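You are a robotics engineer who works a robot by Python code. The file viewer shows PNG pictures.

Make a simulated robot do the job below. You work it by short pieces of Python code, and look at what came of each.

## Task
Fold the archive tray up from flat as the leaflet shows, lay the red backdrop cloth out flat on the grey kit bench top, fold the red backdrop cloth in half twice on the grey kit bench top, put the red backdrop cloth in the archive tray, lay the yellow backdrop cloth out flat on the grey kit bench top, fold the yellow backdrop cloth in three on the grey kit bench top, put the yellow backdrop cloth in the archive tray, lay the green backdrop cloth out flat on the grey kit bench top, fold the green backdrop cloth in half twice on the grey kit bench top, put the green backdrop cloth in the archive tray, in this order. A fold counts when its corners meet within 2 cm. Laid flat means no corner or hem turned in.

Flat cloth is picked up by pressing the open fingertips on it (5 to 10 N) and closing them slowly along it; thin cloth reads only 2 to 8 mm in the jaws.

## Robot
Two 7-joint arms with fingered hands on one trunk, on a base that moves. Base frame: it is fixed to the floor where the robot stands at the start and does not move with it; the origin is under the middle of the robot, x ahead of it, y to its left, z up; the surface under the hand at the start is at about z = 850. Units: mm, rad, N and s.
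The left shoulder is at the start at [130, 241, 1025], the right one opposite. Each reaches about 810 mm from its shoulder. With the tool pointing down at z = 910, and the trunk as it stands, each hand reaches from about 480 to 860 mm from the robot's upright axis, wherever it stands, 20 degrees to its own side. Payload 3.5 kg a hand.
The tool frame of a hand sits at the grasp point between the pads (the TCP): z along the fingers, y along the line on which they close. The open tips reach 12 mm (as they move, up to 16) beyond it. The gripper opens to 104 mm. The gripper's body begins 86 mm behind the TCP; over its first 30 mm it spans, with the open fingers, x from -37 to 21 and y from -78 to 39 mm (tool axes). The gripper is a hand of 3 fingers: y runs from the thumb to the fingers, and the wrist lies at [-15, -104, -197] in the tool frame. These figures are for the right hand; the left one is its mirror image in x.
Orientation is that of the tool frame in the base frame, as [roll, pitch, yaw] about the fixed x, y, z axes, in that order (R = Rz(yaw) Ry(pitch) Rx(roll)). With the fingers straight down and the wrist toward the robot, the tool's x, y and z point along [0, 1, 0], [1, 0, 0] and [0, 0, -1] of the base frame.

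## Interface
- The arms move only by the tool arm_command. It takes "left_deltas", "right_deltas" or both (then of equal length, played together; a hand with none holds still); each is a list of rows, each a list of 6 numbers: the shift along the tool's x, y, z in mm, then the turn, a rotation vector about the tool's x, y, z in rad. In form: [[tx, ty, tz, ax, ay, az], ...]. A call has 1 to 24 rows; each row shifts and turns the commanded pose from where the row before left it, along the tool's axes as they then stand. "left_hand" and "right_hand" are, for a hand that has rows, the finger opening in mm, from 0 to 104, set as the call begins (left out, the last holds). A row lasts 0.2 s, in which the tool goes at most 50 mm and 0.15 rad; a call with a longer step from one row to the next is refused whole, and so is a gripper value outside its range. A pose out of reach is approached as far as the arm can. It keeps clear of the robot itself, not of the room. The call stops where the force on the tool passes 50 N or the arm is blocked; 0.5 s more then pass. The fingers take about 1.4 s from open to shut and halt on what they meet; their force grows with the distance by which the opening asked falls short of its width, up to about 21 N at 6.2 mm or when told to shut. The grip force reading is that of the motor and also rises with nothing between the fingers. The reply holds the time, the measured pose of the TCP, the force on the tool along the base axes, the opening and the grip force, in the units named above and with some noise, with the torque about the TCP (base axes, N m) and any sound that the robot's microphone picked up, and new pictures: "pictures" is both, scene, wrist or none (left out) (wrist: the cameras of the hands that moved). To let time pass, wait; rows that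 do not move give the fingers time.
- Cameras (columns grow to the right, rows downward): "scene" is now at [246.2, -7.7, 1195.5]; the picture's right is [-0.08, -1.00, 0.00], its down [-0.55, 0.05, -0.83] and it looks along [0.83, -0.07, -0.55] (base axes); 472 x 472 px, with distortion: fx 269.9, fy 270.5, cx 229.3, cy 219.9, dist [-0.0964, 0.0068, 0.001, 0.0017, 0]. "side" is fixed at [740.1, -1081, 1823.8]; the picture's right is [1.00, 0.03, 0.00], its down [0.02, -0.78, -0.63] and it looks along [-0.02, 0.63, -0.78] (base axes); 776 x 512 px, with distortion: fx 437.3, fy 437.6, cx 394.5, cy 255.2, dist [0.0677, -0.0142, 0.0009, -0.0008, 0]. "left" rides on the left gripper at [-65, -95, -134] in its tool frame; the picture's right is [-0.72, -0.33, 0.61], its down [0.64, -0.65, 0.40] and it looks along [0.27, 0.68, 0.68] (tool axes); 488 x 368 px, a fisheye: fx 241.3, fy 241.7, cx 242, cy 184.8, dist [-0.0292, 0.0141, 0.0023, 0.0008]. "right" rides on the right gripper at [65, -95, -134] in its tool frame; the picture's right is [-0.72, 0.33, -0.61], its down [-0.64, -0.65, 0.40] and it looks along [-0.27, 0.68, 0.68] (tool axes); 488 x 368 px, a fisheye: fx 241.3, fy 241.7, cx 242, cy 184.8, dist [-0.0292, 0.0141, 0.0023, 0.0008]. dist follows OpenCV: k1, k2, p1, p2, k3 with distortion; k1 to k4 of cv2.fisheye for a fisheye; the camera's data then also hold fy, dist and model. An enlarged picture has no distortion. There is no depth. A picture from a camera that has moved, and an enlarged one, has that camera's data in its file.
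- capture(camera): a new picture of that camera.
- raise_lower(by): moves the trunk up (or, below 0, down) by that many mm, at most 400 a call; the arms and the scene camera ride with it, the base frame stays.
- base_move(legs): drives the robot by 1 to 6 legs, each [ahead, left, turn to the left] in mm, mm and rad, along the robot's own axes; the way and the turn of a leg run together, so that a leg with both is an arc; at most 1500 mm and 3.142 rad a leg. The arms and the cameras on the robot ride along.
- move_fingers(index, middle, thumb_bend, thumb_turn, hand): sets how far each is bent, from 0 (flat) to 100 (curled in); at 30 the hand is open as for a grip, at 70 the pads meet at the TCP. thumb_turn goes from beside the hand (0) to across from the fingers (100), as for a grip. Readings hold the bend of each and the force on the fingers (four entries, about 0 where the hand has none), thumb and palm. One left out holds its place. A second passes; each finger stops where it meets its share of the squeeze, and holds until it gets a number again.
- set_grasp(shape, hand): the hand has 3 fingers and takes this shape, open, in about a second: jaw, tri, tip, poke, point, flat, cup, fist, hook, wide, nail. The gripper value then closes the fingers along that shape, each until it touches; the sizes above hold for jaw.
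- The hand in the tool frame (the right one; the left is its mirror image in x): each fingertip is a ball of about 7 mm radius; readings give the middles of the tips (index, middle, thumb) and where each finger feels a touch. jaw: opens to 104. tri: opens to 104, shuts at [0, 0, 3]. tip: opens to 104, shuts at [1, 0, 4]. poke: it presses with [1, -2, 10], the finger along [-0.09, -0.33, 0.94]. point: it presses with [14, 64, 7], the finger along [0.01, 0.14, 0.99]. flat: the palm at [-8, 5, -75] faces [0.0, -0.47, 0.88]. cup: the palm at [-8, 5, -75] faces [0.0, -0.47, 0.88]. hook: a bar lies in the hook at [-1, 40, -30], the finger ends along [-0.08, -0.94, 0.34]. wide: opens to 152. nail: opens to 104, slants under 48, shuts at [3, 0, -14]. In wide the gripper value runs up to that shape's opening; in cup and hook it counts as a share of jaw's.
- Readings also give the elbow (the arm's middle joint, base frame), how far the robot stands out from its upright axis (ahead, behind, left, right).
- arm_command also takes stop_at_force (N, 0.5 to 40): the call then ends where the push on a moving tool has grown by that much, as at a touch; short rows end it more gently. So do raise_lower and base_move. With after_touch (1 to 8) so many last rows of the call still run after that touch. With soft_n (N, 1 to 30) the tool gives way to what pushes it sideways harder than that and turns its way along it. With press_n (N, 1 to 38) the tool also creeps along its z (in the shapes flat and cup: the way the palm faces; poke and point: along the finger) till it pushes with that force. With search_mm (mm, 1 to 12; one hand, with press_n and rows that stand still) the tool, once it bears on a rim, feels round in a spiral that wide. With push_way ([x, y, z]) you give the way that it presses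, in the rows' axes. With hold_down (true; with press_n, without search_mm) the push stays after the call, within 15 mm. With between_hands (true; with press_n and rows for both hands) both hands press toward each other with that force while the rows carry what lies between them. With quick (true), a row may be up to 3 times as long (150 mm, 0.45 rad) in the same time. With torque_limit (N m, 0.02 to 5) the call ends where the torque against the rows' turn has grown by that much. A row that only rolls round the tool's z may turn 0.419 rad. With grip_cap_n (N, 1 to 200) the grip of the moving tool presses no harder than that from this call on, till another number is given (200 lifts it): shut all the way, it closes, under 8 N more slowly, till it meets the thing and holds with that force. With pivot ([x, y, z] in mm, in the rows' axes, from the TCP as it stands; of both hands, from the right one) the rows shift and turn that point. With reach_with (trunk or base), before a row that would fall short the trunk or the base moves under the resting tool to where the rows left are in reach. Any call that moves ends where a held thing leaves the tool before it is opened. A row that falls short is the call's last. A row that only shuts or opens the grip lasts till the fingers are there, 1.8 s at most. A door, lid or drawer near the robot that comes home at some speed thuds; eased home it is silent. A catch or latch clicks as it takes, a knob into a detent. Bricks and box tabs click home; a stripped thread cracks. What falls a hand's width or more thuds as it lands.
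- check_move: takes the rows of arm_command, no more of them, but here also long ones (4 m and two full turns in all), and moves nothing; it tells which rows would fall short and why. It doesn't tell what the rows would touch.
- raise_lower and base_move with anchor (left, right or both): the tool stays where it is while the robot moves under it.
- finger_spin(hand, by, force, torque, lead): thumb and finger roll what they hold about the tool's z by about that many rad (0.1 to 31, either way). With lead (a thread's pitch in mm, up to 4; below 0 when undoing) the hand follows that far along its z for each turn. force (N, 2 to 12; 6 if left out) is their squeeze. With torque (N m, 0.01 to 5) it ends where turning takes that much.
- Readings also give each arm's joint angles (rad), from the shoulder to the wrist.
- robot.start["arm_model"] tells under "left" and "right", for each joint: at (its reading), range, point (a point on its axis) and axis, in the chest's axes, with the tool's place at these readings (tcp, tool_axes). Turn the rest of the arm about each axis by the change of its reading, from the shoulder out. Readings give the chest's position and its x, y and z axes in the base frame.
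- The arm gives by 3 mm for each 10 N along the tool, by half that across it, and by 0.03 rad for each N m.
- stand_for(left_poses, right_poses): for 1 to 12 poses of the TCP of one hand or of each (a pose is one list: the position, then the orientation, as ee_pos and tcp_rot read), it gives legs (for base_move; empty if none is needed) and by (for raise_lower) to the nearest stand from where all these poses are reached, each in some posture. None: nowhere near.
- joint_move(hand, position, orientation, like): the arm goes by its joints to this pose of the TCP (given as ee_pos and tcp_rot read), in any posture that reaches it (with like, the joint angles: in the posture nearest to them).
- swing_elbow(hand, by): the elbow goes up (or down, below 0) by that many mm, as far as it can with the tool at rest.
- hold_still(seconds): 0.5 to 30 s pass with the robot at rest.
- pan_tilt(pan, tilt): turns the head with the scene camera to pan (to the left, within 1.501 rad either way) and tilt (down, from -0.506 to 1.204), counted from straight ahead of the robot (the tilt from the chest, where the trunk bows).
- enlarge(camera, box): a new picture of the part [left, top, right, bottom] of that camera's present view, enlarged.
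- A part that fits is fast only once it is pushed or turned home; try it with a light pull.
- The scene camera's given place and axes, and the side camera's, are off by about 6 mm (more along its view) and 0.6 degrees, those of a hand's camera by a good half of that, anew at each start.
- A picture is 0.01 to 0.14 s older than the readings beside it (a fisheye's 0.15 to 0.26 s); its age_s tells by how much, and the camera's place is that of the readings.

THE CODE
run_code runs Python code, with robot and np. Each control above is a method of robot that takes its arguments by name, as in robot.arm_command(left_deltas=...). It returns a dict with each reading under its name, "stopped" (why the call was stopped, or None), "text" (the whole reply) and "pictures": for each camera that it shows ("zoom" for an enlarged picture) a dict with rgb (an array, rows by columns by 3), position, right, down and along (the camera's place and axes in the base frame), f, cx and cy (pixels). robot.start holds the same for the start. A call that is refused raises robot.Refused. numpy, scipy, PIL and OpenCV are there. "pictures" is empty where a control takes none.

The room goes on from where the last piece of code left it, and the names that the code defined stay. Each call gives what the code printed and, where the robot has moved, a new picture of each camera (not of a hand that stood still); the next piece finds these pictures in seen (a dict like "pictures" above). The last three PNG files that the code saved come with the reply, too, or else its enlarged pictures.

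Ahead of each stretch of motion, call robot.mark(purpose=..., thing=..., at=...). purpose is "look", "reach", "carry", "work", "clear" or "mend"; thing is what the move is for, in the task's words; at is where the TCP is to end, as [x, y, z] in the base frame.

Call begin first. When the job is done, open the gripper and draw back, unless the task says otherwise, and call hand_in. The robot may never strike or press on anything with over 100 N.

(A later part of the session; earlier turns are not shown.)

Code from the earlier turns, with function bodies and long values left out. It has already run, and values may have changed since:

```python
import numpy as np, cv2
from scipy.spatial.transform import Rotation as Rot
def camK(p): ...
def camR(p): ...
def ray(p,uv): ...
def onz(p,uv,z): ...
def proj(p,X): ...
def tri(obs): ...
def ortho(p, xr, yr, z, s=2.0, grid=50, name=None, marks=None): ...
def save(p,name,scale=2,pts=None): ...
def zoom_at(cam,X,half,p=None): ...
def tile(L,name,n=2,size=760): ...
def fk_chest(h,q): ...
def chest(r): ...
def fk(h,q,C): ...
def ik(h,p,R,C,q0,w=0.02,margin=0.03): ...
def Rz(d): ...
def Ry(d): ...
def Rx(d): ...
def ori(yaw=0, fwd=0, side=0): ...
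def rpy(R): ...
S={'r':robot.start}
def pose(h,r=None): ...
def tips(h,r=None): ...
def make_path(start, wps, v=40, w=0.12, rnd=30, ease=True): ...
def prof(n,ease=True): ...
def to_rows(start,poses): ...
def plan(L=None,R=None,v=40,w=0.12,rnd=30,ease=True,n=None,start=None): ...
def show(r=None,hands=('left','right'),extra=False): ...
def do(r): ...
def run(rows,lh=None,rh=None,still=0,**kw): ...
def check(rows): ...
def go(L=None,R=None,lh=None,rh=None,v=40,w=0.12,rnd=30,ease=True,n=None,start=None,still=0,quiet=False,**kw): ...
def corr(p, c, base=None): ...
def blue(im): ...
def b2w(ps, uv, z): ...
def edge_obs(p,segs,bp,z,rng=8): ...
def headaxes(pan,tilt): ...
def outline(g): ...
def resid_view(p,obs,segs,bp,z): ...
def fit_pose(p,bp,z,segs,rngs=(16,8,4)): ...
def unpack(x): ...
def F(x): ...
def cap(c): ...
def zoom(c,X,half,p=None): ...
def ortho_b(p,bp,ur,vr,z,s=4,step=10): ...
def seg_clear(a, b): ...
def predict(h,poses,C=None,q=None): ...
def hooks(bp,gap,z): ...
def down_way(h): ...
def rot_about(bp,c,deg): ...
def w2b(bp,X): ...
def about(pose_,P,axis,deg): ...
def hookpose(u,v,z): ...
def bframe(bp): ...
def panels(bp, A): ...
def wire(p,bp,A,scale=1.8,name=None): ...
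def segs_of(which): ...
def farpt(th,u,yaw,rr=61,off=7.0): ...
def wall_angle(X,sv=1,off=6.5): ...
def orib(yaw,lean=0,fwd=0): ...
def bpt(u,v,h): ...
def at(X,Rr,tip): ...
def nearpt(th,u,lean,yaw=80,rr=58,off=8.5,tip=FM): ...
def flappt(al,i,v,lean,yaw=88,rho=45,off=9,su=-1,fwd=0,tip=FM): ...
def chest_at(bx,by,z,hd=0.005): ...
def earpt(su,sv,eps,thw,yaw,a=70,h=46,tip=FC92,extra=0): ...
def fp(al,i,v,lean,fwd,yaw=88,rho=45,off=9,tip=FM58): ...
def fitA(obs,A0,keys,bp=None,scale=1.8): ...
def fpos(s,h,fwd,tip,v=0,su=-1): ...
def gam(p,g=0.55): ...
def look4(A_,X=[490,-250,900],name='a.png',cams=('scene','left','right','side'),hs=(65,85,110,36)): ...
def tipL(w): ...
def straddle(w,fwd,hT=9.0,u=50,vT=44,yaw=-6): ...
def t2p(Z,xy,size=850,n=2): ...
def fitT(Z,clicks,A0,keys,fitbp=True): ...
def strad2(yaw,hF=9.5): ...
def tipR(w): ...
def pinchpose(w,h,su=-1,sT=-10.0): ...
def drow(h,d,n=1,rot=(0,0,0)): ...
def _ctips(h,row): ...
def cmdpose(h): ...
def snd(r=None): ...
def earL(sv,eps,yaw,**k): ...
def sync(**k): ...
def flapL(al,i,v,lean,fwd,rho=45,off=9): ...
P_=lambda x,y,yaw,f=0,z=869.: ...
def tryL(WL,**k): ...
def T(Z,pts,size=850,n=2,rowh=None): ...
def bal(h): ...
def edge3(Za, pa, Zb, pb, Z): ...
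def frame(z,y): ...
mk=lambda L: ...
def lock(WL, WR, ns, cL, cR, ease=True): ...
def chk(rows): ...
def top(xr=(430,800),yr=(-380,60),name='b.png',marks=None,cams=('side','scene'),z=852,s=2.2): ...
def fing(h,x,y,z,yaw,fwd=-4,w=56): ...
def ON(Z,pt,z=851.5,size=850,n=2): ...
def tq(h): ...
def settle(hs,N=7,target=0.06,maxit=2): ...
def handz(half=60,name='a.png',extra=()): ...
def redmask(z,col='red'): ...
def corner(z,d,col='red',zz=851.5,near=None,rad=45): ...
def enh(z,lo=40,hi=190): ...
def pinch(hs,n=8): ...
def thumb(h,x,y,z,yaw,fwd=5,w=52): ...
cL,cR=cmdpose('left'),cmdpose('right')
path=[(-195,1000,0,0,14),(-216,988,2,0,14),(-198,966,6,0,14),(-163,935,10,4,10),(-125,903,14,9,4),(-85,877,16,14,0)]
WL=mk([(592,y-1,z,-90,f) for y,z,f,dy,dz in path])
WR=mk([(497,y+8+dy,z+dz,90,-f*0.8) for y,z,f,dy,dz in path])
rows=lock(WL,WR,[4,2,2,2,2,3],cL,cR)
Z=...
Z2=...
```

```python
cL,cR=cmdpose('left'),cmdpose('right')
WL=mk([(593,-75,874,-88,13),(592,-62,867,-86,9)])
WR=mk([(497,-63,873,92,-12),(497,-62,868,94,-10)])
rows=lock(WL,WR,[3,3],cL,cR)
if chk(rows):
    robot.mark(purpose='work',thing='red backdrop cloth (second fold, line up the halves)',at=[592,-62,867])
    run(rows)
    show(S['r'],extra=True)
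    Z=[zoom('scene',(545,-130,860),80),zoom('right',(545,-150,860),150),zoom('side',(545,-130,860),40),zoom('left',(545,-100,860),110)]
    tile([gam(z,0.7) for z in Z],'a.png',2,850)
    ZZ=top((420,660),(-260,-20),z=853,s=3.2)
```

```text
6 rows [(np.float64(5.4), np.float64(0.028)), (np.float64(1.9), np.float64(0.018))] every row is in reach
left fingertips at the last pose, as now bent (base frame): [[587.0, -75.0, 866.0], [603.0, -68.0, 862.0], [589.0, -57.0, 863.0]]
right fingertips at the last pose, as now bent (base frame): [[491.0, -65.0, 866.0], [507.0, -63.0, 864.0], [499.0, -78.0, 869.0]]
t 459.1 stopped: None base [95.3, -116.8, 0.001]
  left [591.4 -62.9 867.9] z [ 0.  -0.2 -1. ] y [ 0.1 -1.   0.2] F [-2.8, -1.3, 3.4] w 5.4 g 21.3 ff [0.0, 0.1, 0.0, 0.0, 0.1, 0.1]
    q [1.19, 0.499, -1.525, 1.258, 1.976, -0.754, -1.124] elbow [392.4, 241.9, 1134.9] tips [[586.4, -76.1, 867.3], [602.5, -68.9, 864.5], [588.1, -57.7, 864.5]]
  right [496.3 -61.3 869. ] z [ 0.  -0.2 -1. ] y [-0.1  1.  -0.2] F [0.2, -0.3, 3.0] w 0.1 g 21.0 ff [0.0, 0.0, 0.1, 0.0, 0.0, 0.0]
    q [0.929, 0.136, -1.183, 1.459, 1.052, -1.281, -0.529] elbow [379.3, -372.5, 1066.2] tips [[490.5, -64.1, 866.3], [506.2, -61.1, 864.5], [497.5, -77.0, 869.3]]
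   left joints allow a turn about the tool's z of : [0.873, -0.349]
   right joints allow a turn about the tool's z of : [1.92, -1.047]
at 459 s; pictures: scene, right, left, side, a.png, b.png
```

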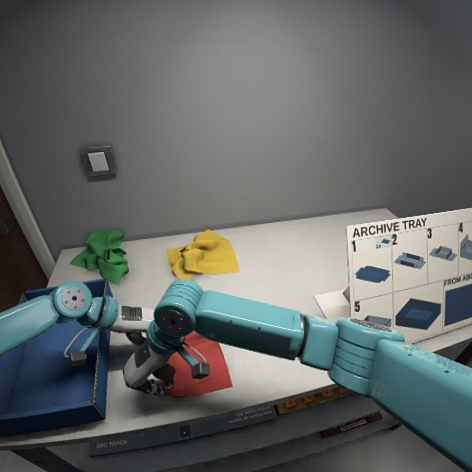

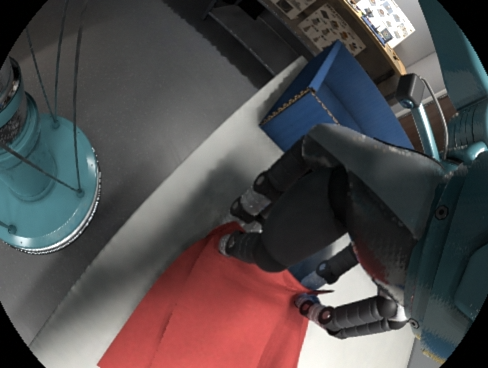

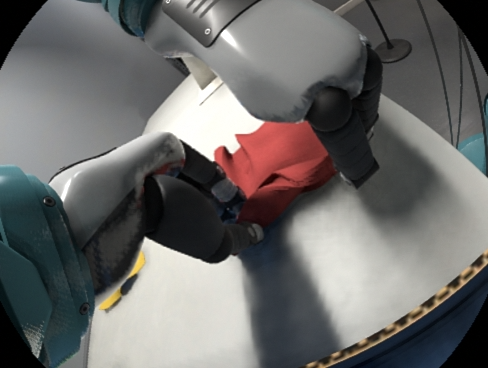

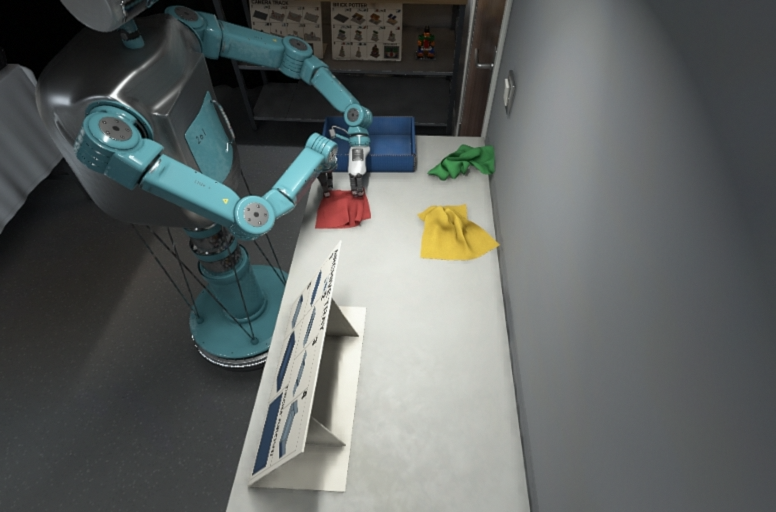

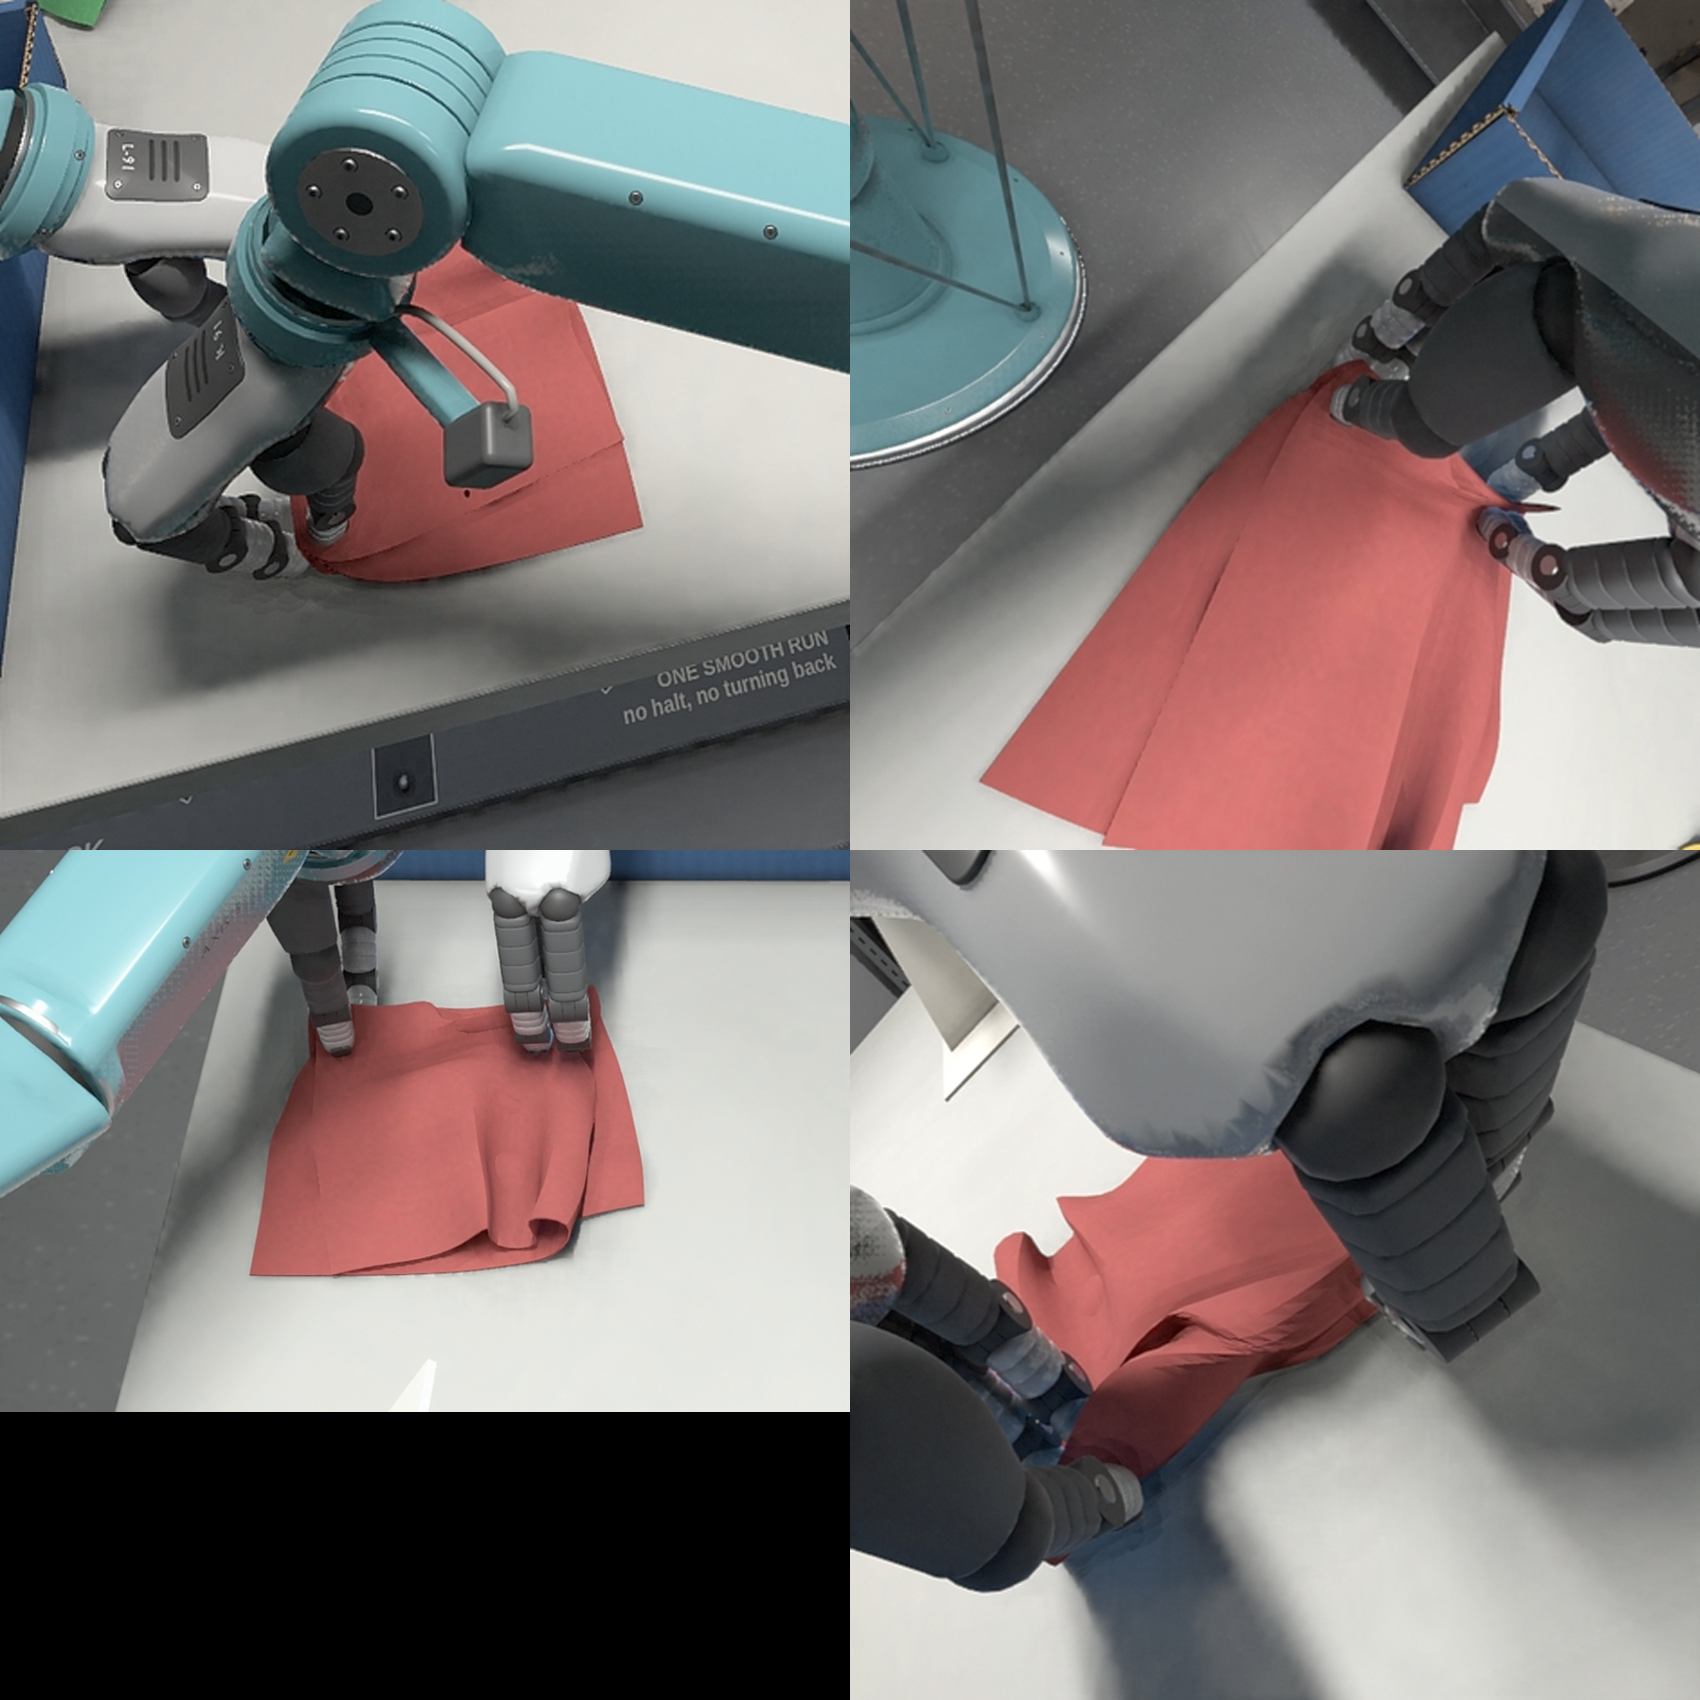

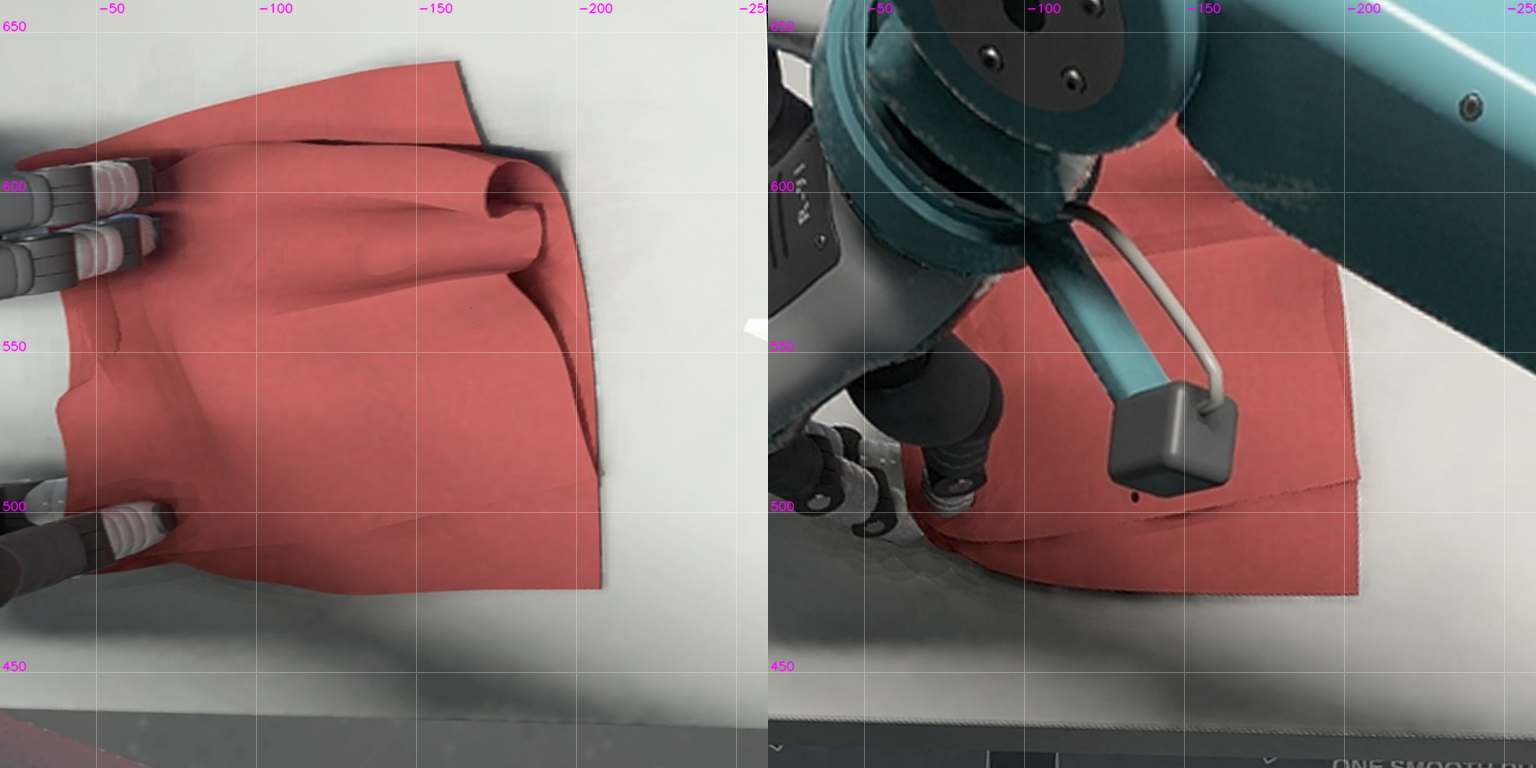

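```python
cL,cR=cmdpose('left'),cmdpose('right')
WL=mk([(592,-72,900,-88,6),(592,-120,970,-90,0),(592,-150,1030,-90,-4)])
WR=mk([(497,-66,905,92,-6),(496,-112,980,90,0),(495,-141,1040,90,4)])
rows=lock(WL,WR,[3,3,4],cL,cR)
if chk(rows):
    robot.mark(purpose='mend',thing='red backdrop cloth (second fold came out twisted)',at=[592,-150,1030])
    run(rows)
    show(S['r'],extra=True)
    Z=[zoom('scene',(545,-150,970),110),zoom('right',(545,-150,970),150),zoom('side',(545,-150,970),50),zoom('left',(545,-150,970),150)]
    tile([gam(z,0.6) for z in Z],'a.png',2,850)
```

```text
10 rows [(np.float64(32.7), np.float64(0.042)), (np.float64(34.3), np.float64(0.041))] every row is in reach
left fingertips at the last pose, as now bent (base frame): [[587.0, -162.0, 1027.0], [603.0, -156.0, 1025.0], [589.0, -144.0, 1028.0]]
right fingertips at the last pose, as now bent (base frame): [[489.0, -142.0, 1037.0], [505.0, -140.0, 1036.0], [496.0, -156.0, 1037.0]]
t 461.5 stopped: None base [95.3, -116.8, 0.001]
  left [ 591.2 -152.8 1029.7] z [ 0.   0.1 -1. ] y [-0.  -1.  -0.1] F [-1.8, 1.1, -0.3] w 4.2 g 21.2 ff [0.1, 0.0, 0.1, 0.1, 0.1, 0.0]
    q [1.614, 0.237, -1.593, 1.293, 1.857, -1.031, -0.616] elbow [441.4, 164.7, 1248.0] tips [[585.4, -164.4, 1027.5], [601.2, -158.3, 1023.9], [586.6, -147.8, 1028.7]]
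  right [ 492.6 -140.2 1038.8] z [ 0.   0.1 -1. ] y [0.  1.  0.1] F [3.7, -0.6, -0.4] w 0.1 g 20.9 ff [0.1, 0.0, 0.0, 0.1, 0.0, 0.0]
    q [0.998, 0.463, -0.85, 1.936, 1.377, -1.426, -0.38] elbow [379.6, -473.9, 1102.2] tips [[486.5, -142.3, 1038.0], [502.5, -139.6, 1034.3], [492.7, -155.6, 1035.4]]
   left joints allow a turn about the tool's z of : [0.698, -1.396]
   right joints allow a turn about the tool's z of : [2.793, -1.396]
at 463 s; pictures: scene, right, left, side, a.png
```

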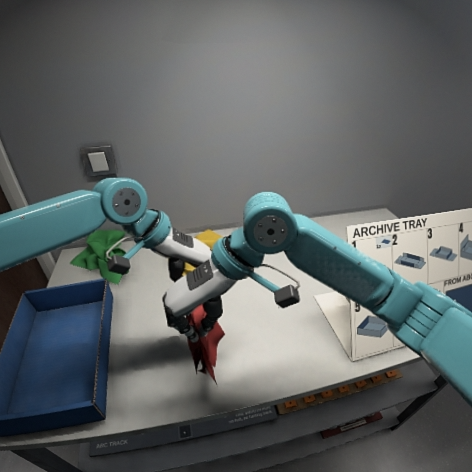

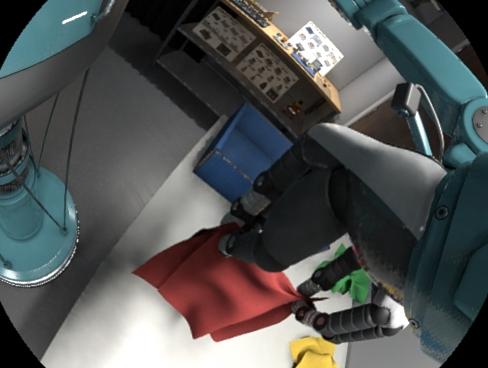

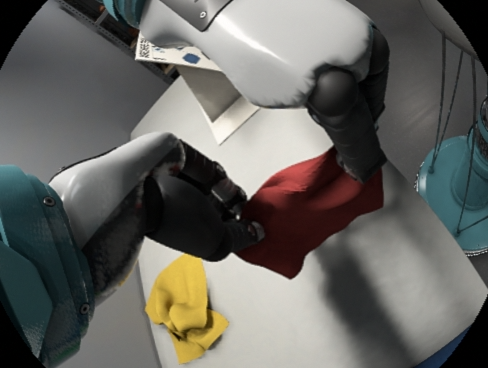

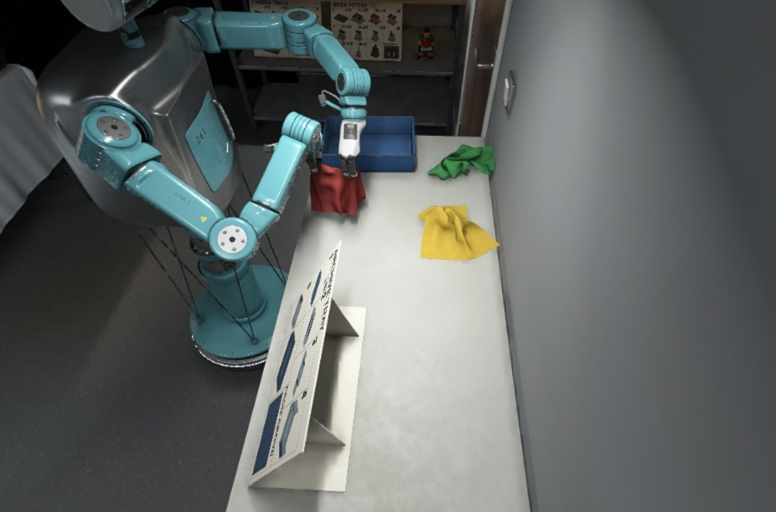

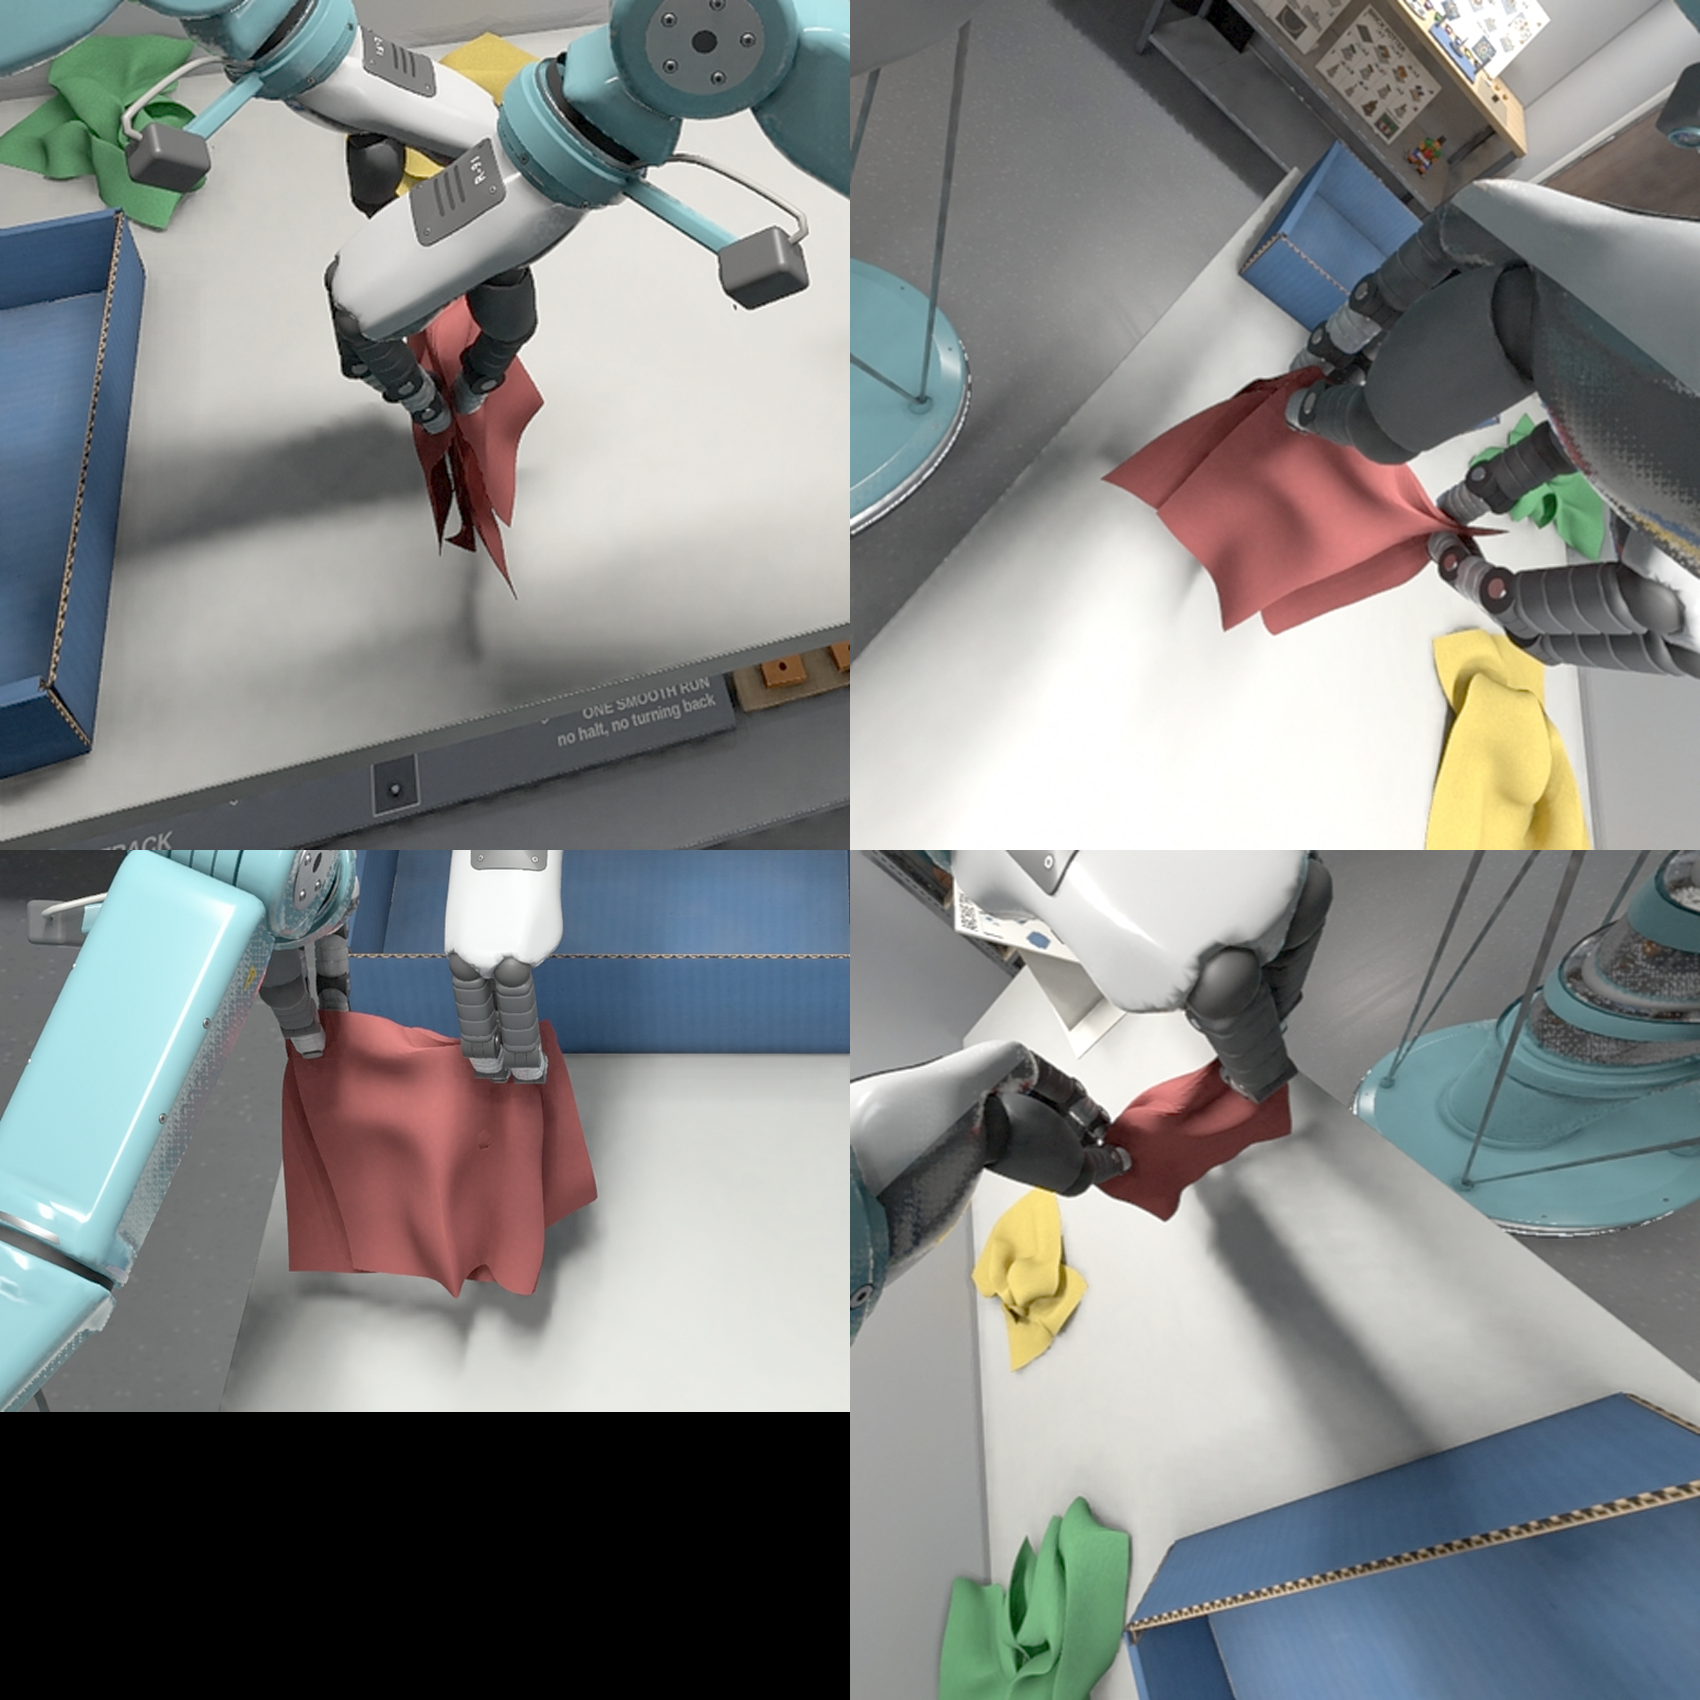

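```python
B=T(Z,[(516,597),(1102,479),(289,1270)])
A=T(Z,[(511,525),(1157,511),(353,1271)])
Z2=[zoom('scene',(485,-155,920),36),zoom('left',(485,-150,915),50),zoom('side',(520,-160,940),26),zoom('right',(485,-155,920),60)]
tile([gam(z,0.5) for z in Z2],'a.png',2,850)
```

```text
[ 466.2 -170.7  891. ] [1.3 1.8 1.2] [[484.3, -173.8], [470.9, -158.1], [454.5, -133.5]]
[ 501.  -173.7  895.3] [2.4 3.7 1.9] [[523.9, -178.9], [512.2, -157.9], [489.8, -133.4]]
at 463 s; pictures: a.png
```

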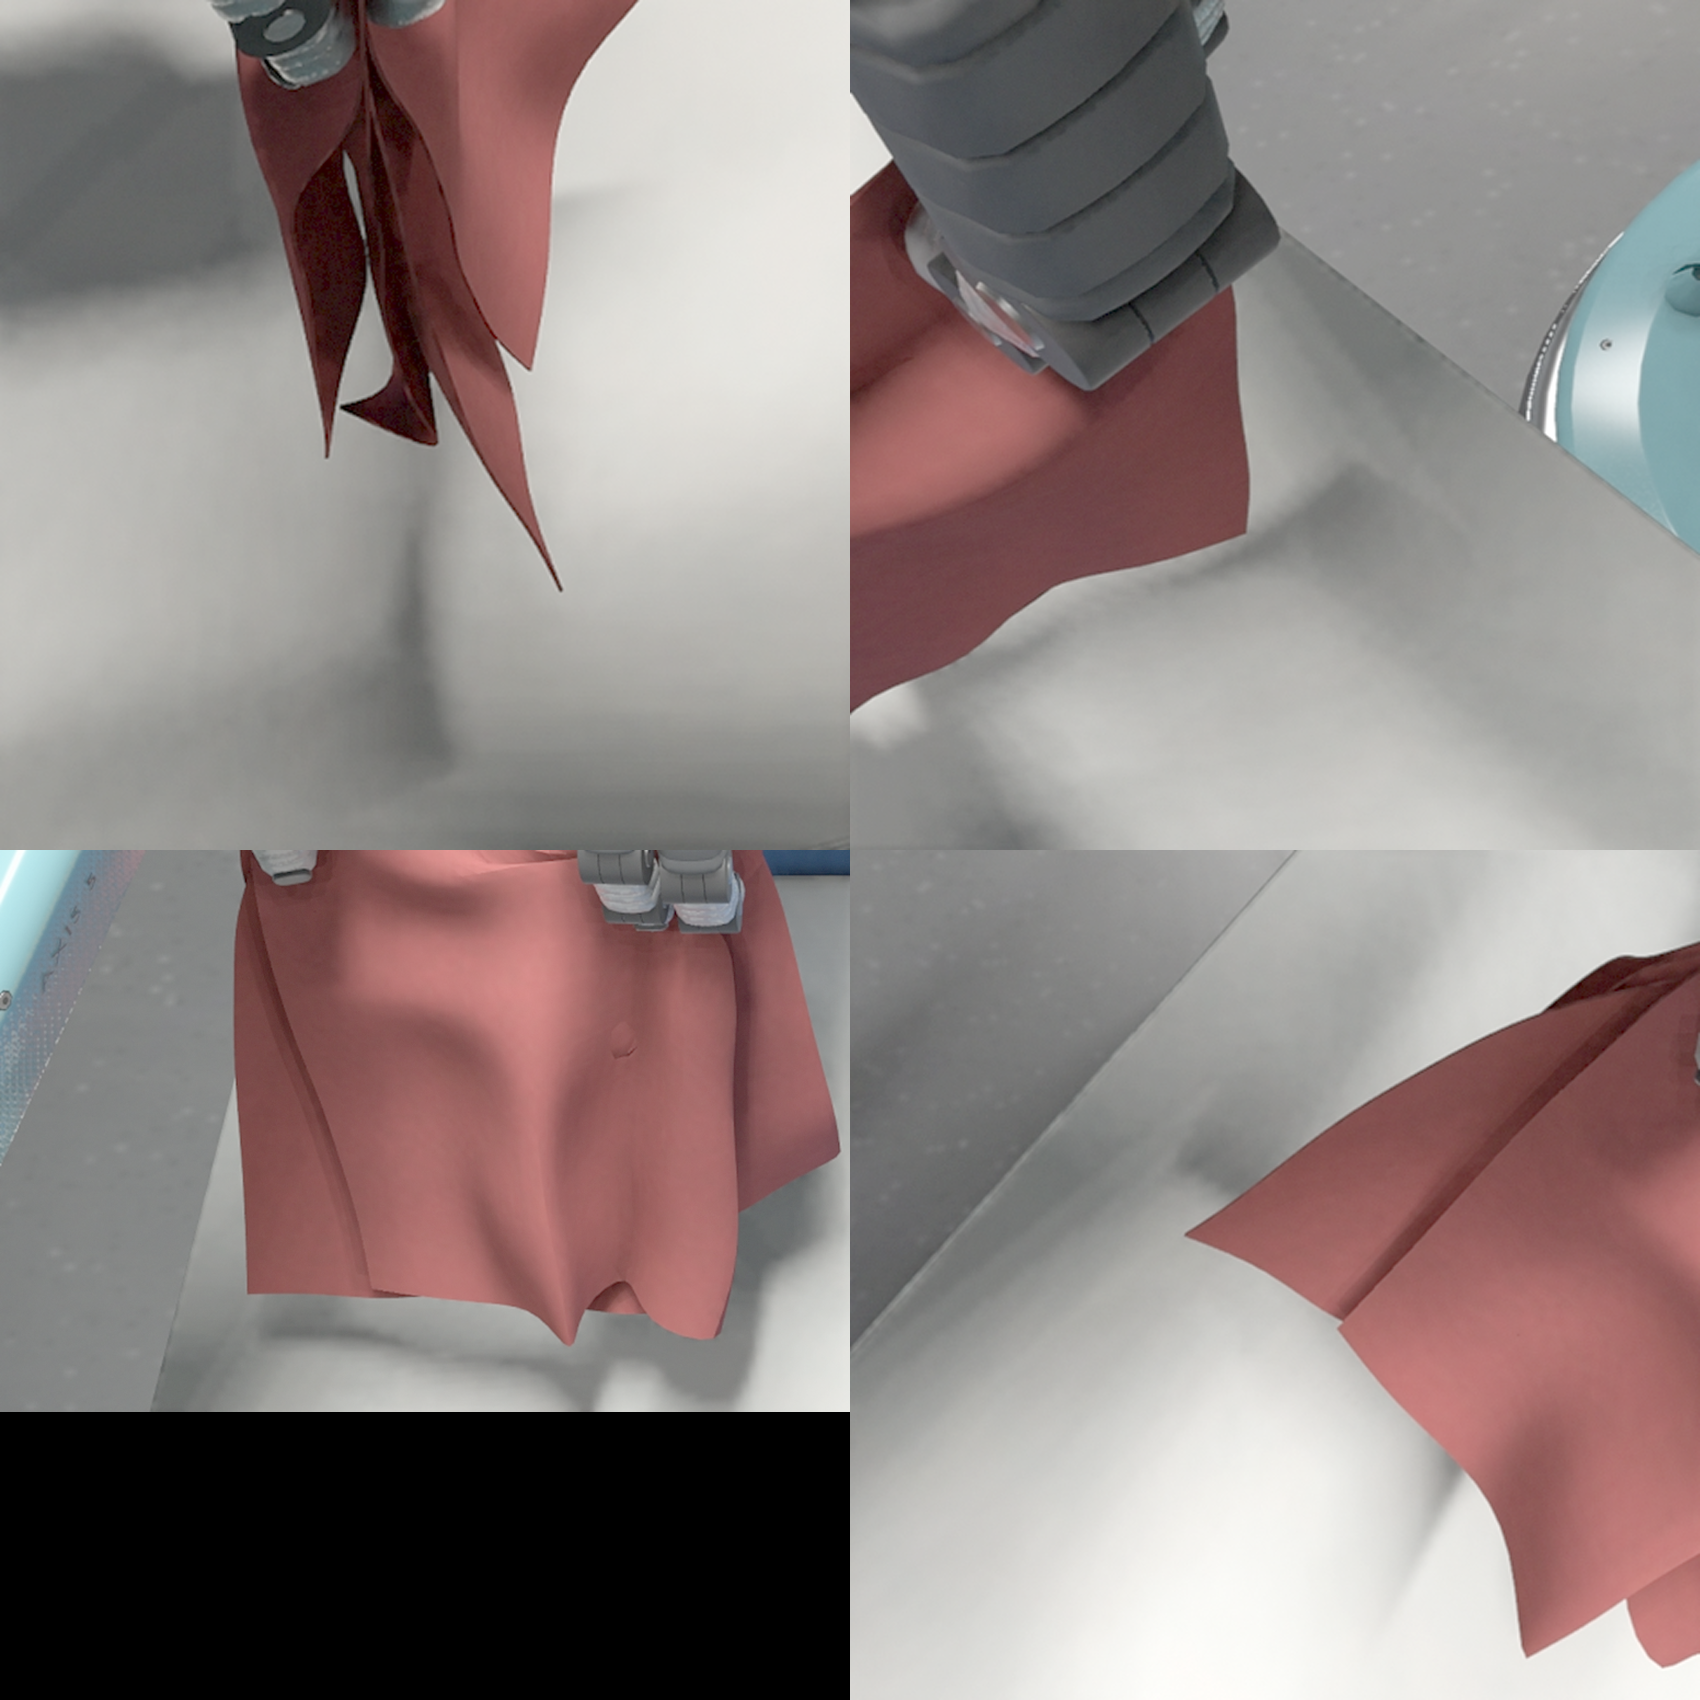

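```python
T(Z2,[(328,457),(1246,533)])
def o2(psi,p,f=0):
    # jaw line at heading psi; fingers pitched by p about the jaw line toward heading psi+90; f tips them along the jaw line
    y=np.array([np.cos(np.radians(psi)),np.sin(np.radians(psi)),0]);h=np.array([-y[1],y[0],0])
    z=np.array([0,0,-1.])*np.cos(np.radians(p))+h*np.sin(np.radians(p))
    Rr=np.c_[np.cross(y,z),y,z]
    return Rr@Rot.from_rotvec([-np.radians(f),0,0]).as_matrix()
print(np.abs(o2(30,0,10)-ori(30,10)).max())
P=lambda *a:np.array(a,float)
cL,cR=cmdpose('left'),cmdpose('right')
WL=mk([(600,-140,1035,-85,-2),(635,-95,1085,-58,0),(650,-70,1110,-45,0),(650,-70,1110,-45,0)])
WR=[(P(478,-150,1052),o2(85,0)),(P(470,-215,1040),o2(35,15)),(P(490,-235,995),o2(-15,50)),(P(515,-210,965),o2(-45,72))]
rows=lock(WL,WR,[3,7,9,6],cL,cR)
chk(rows);predict('right',WR);predict('left',WL)
```

```text
[ 491.9 -135.7  901.8] [0.9 0.9] [[516.5, -136.3], [485.2, -148.9]]
0.0
25 rows [(np.float64(13.2), np.float64(0.082)), (np.float64(12.1), np.float64(0.159))] every row is in reach
left fingertips at the last pose, as now bent (base frame): [[654.0, -83.0, 1109.0], [661.0, -67.0, 1106.0], [643.0, -69.0, 1109.0]]
right fingertips at the last pose, as now bent (base frame): [[516.0, -206.0, 970.0], [515.0, -210.0, 954.0], [504.0, -198.0, 963.0]]
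right [ 478. -150. 1052.] err 0.0 0.0 q [1.03, 0.48, -0.86, 2.04, 1.33, -1.49, -0.2] elbow [ 382.7 -477.5 1112.4] wrist [ 483.9 -255.4 1249.2] leaflet 193
right [ 470. -215. 1040.] err 0.0 0.0 q [0.7, 0.67, -0.59, 2.34, 1.01, -1.52, 0.61] elbow [ 308.6 -533.5 1073.4] wrist [ 422.1 -328.7 1226.6] leaflet 231
right [ 490. -235.  995.] err 0.0 0.0 q [-0.1, 0.34, -0.14, 2.45, 0.47, -1.15, 1.01] elbow [ 121.  -455.9  974.4] wrist [ 347.5 -363.3 1110.2] leaflet 220
right [ 515. -210.  965.] err 0.0 0.0 q [-0.44, -0.3, -0.16, 2.23, 0.07, -0.43, 0.96] elbow [  25.8 -266.1  998.1] wrist [ 305.2 -272.1 1011.5] leaflet 255
left [ 600. -140. 1035.] err 0.0 0.0 q [1.62, 0.29, -1.59, 1.34, 1.84, -0.99, -0.54] elbow [ 440.9  183.6 1247.9] wrist [ 606.6  -41.5 1235.7] leaflet 337
left [ 635.  -95. 1085.] err 0.0 0.0 q [1.75, 0.44, -1.63, 1.5, 1.63, -0.91, 0.04] elbow [ 427.5  227.5 1284.5] wrist [ 592.5    1.6 1282.2] leaflet 382
left [ 650.  -70. 1110.] err 0.0 0.0 q [1.82, 0.49, -1.66, 1.53, 1.53, -0.94, 0.31] elbow [ 420.4  239.4 1304.2] wrist [ 586.9   14.6 1307.2] leaflet 407
left [ 650.  -70. 1110.] err 0.0 0.0 q [1.82, 0.49, -1.66, 1.53, 1.53, -0.94, 0.31] elbow [ 420.4  239.4 1304.2] wrist [ 586.8   14.6 1307.2] leaflet 407
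at 463 s; pictures: scene, side
```

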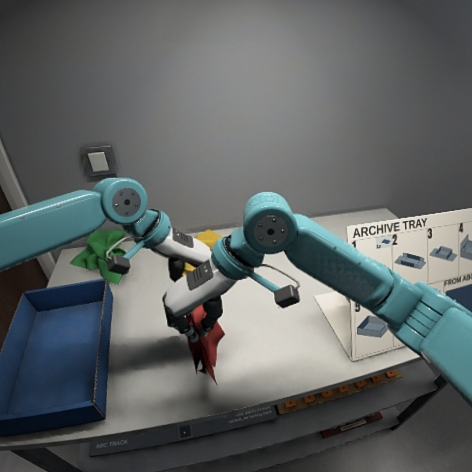

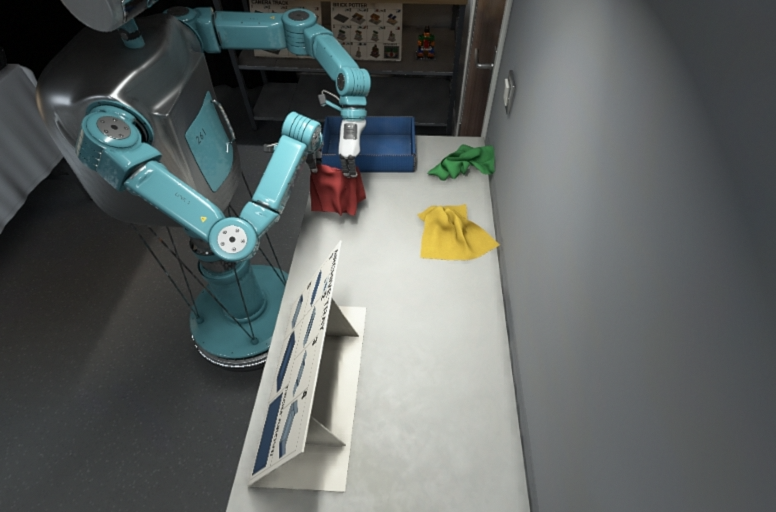

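```python
cL,cR=cmdpose('left'),cmdpose('right')
WL=[(P(596,-146,1033),o2(-89,0)),(P(655,-105,1110),o2(-64,6)),(P(692,-72,1172),o2(-46,12)),(P(695,-70,1178),o2(-45,12))]
WR=[(P(478,-146,1058),o2(88,0)),(P(480,-215,1055),o2(38,15)),(P(520,-235,1030),o2(-15,52)),(P(560,-205,1010),o2(-45,80))]
rows=lock(WL,WR,[3,7,9,6],cL,cR)
def mxrow(rows): return max(max(np.linalg.norm(r_[3:]) for r_ in v_) for v_ in rows.values()),max(max(np.linalg.norm(r_[:3]) for r_ in v_) for v_ in rows.values())
def lockf(WL,WR,ns,cL,cR):
    # as lock, with more rows where one would be too long
    k=1.0
    while True:
        rows=lock(WL,WR,[n*k for n in ns],cL,cR);a,b=mxrow(rows)
        if a<0.147 and b<48: return rows
        k*=1.04
rows=lockf(WL,WR,[3,7,9,6],cL,cR)
predict('right',WR);predict('left',WL)
if chk(rows):
    robot.mark(purpose='mend',thing='red backdrop cloth (take it by a corner to fold it afresh)',at=[560,-205,1010])
    run(rows,None,44)
    show(S['r'],extra=True)
    Z=[zoom('scene',(650,-115,1060),100),zoom('right',(650,-115,1040),130),zoom('side',(650,-115,1060),60),zoom('left',(660,-100,1060),130)]
    tile([gam(z,0.6) for z in Z],'a.png',2,850)
```

```text
right [ 478. -146. 1058.] err 0.0 0.0 q [1.05, 0.46, -0.86, 2.01, 1.36, -1.5, -0.24] elbow [ 388.  -472.  1116.8] wrist [ 489.4 -250.9 1255.2] leaflet 192
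right [ 480. -215. 1055.] err 0.0 0.0 q [0.78, 0.67, -0.6, 2.29, 1.1, -1.52, 0.56] elbow [ 322.7 -533.4 1086.6] wrist [ 438.1 -331.1 1241.6] leaflet 226
right [ 520. -235. 1030.] err 0.0 0.0 q [0.07, 0.36, -0.13, 2.42, 0.53, -1.23, 1.08] elbow [ 169.5 -459.9  975.6] wrist [ 376.5 -367.1 1139.5] leaflet 213
right [ 560. -205. 1010.] err 0.0 0.0 q [-0.28, -0.31, -0.15, 2.19, 0.1, -0.45, 1.02] elbow [  71.2 -263.6  982.6] wrist [ 346.9 -270.4 1029.3] leaflet 252
left [ 596. -146. 1033.] err 0.0 0.0 q [1.59, 0.29, -1.56, 1.32, 1.88, -1.0, -0.64] elbow [ 440.8  181.8 1239.8] wrist [ 609.3  -41.3 1230.2] leaflet 330
left [ 655. -105. 1110.] err 0.0 0.0 q [1.79, 0.38, -1.61, 1.39, 1.66, -0.95, -0.13] elbow [ 433.   207.4 1296.2] wrist [ 604.3  -13.5 1307.7] leaflet 373
left [ 692.  -72. 1172.] err 0.0 0.0 q [1.95, 0.35, -1.66, 1.35, 1.51, -1.04, 0.2] elbow [ 425.4  201.5 1341.2] wrist [ 600.6  -15.  1368.1] leaflet 416
left [ 695.  -70. 1178.] err 0.0 0.0 q [1.96, 0.35, -1.66, 1.33, 1.51, -1.05, 0.2] elbow [ 425.2  199.5 1344. ] wrist [ 602.6  -14.7 1374.1] leaflet 419
29 rows [(np.float64(16.5), np.float64(0.072)), (np.float64(11.3), np.float64(0.144))] every row is in reach
left fingertips at the last pose, as now bent (base frame): [[699.0, -82.0, 1175.0], [706.0, -66.0, 1176.0], [688.0, -69.0, 1176.0]]
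right fingertips at the last pose, as now bent (base frame): [[560.0, -202.0, 1015.0], [561.0, -204.0, 999.0], [549.0, -193.0, 1008.0]]
t 469.8 stopped: None base [95.4, -116.8, 0.001]
  left [ 694.4  -68.9 1178.4] z [ 0.1  0.1 -1. ] y [ 0.7 -0.7 -0. ] F [0.4, -0.4, -1.1] w 3.8 g 21.4 ff [0.1, 0.0, 0.0, 0.0, 0.0, 0.0]
    q [1.998, 0.346, -1.721, 1.332, 1.566, -1.018, 0.197] elbow [422.9, 199.6, 1352.1] tips [[698.9, -81.0, 1175.8], [706.3, -65.3, 1175.1], [687.9, -68.4, 1176.2]]
  right [ 560.4 -204.6 1009.6] z [ 0.7  0.7 -0.2] y [ 0.7 -0.7 -0. ] F [0.3, 0.6, 0.2] w 43.7 g 0.1 ff [0.0, 0.0, 0.0, 0.1, 0.0, 0.1]
    q [-0.19, 0.038, -0.353, 2.189, -0.475, -0.52, 1.859] elbow [88.0, -358.7, 961.6] tips [[584.5, -221.9, 1014.7], [582.2, -223.2, 997.5], [541.5, -181.3, 1009.7]]
   left joints allow a turn about the tool's z of : [0.873, -1.92]
   right joints allow a turn about the tool's z of : [0.349, -5.061]
at 471 s; pictures: scene, right, left, side, a.png
```

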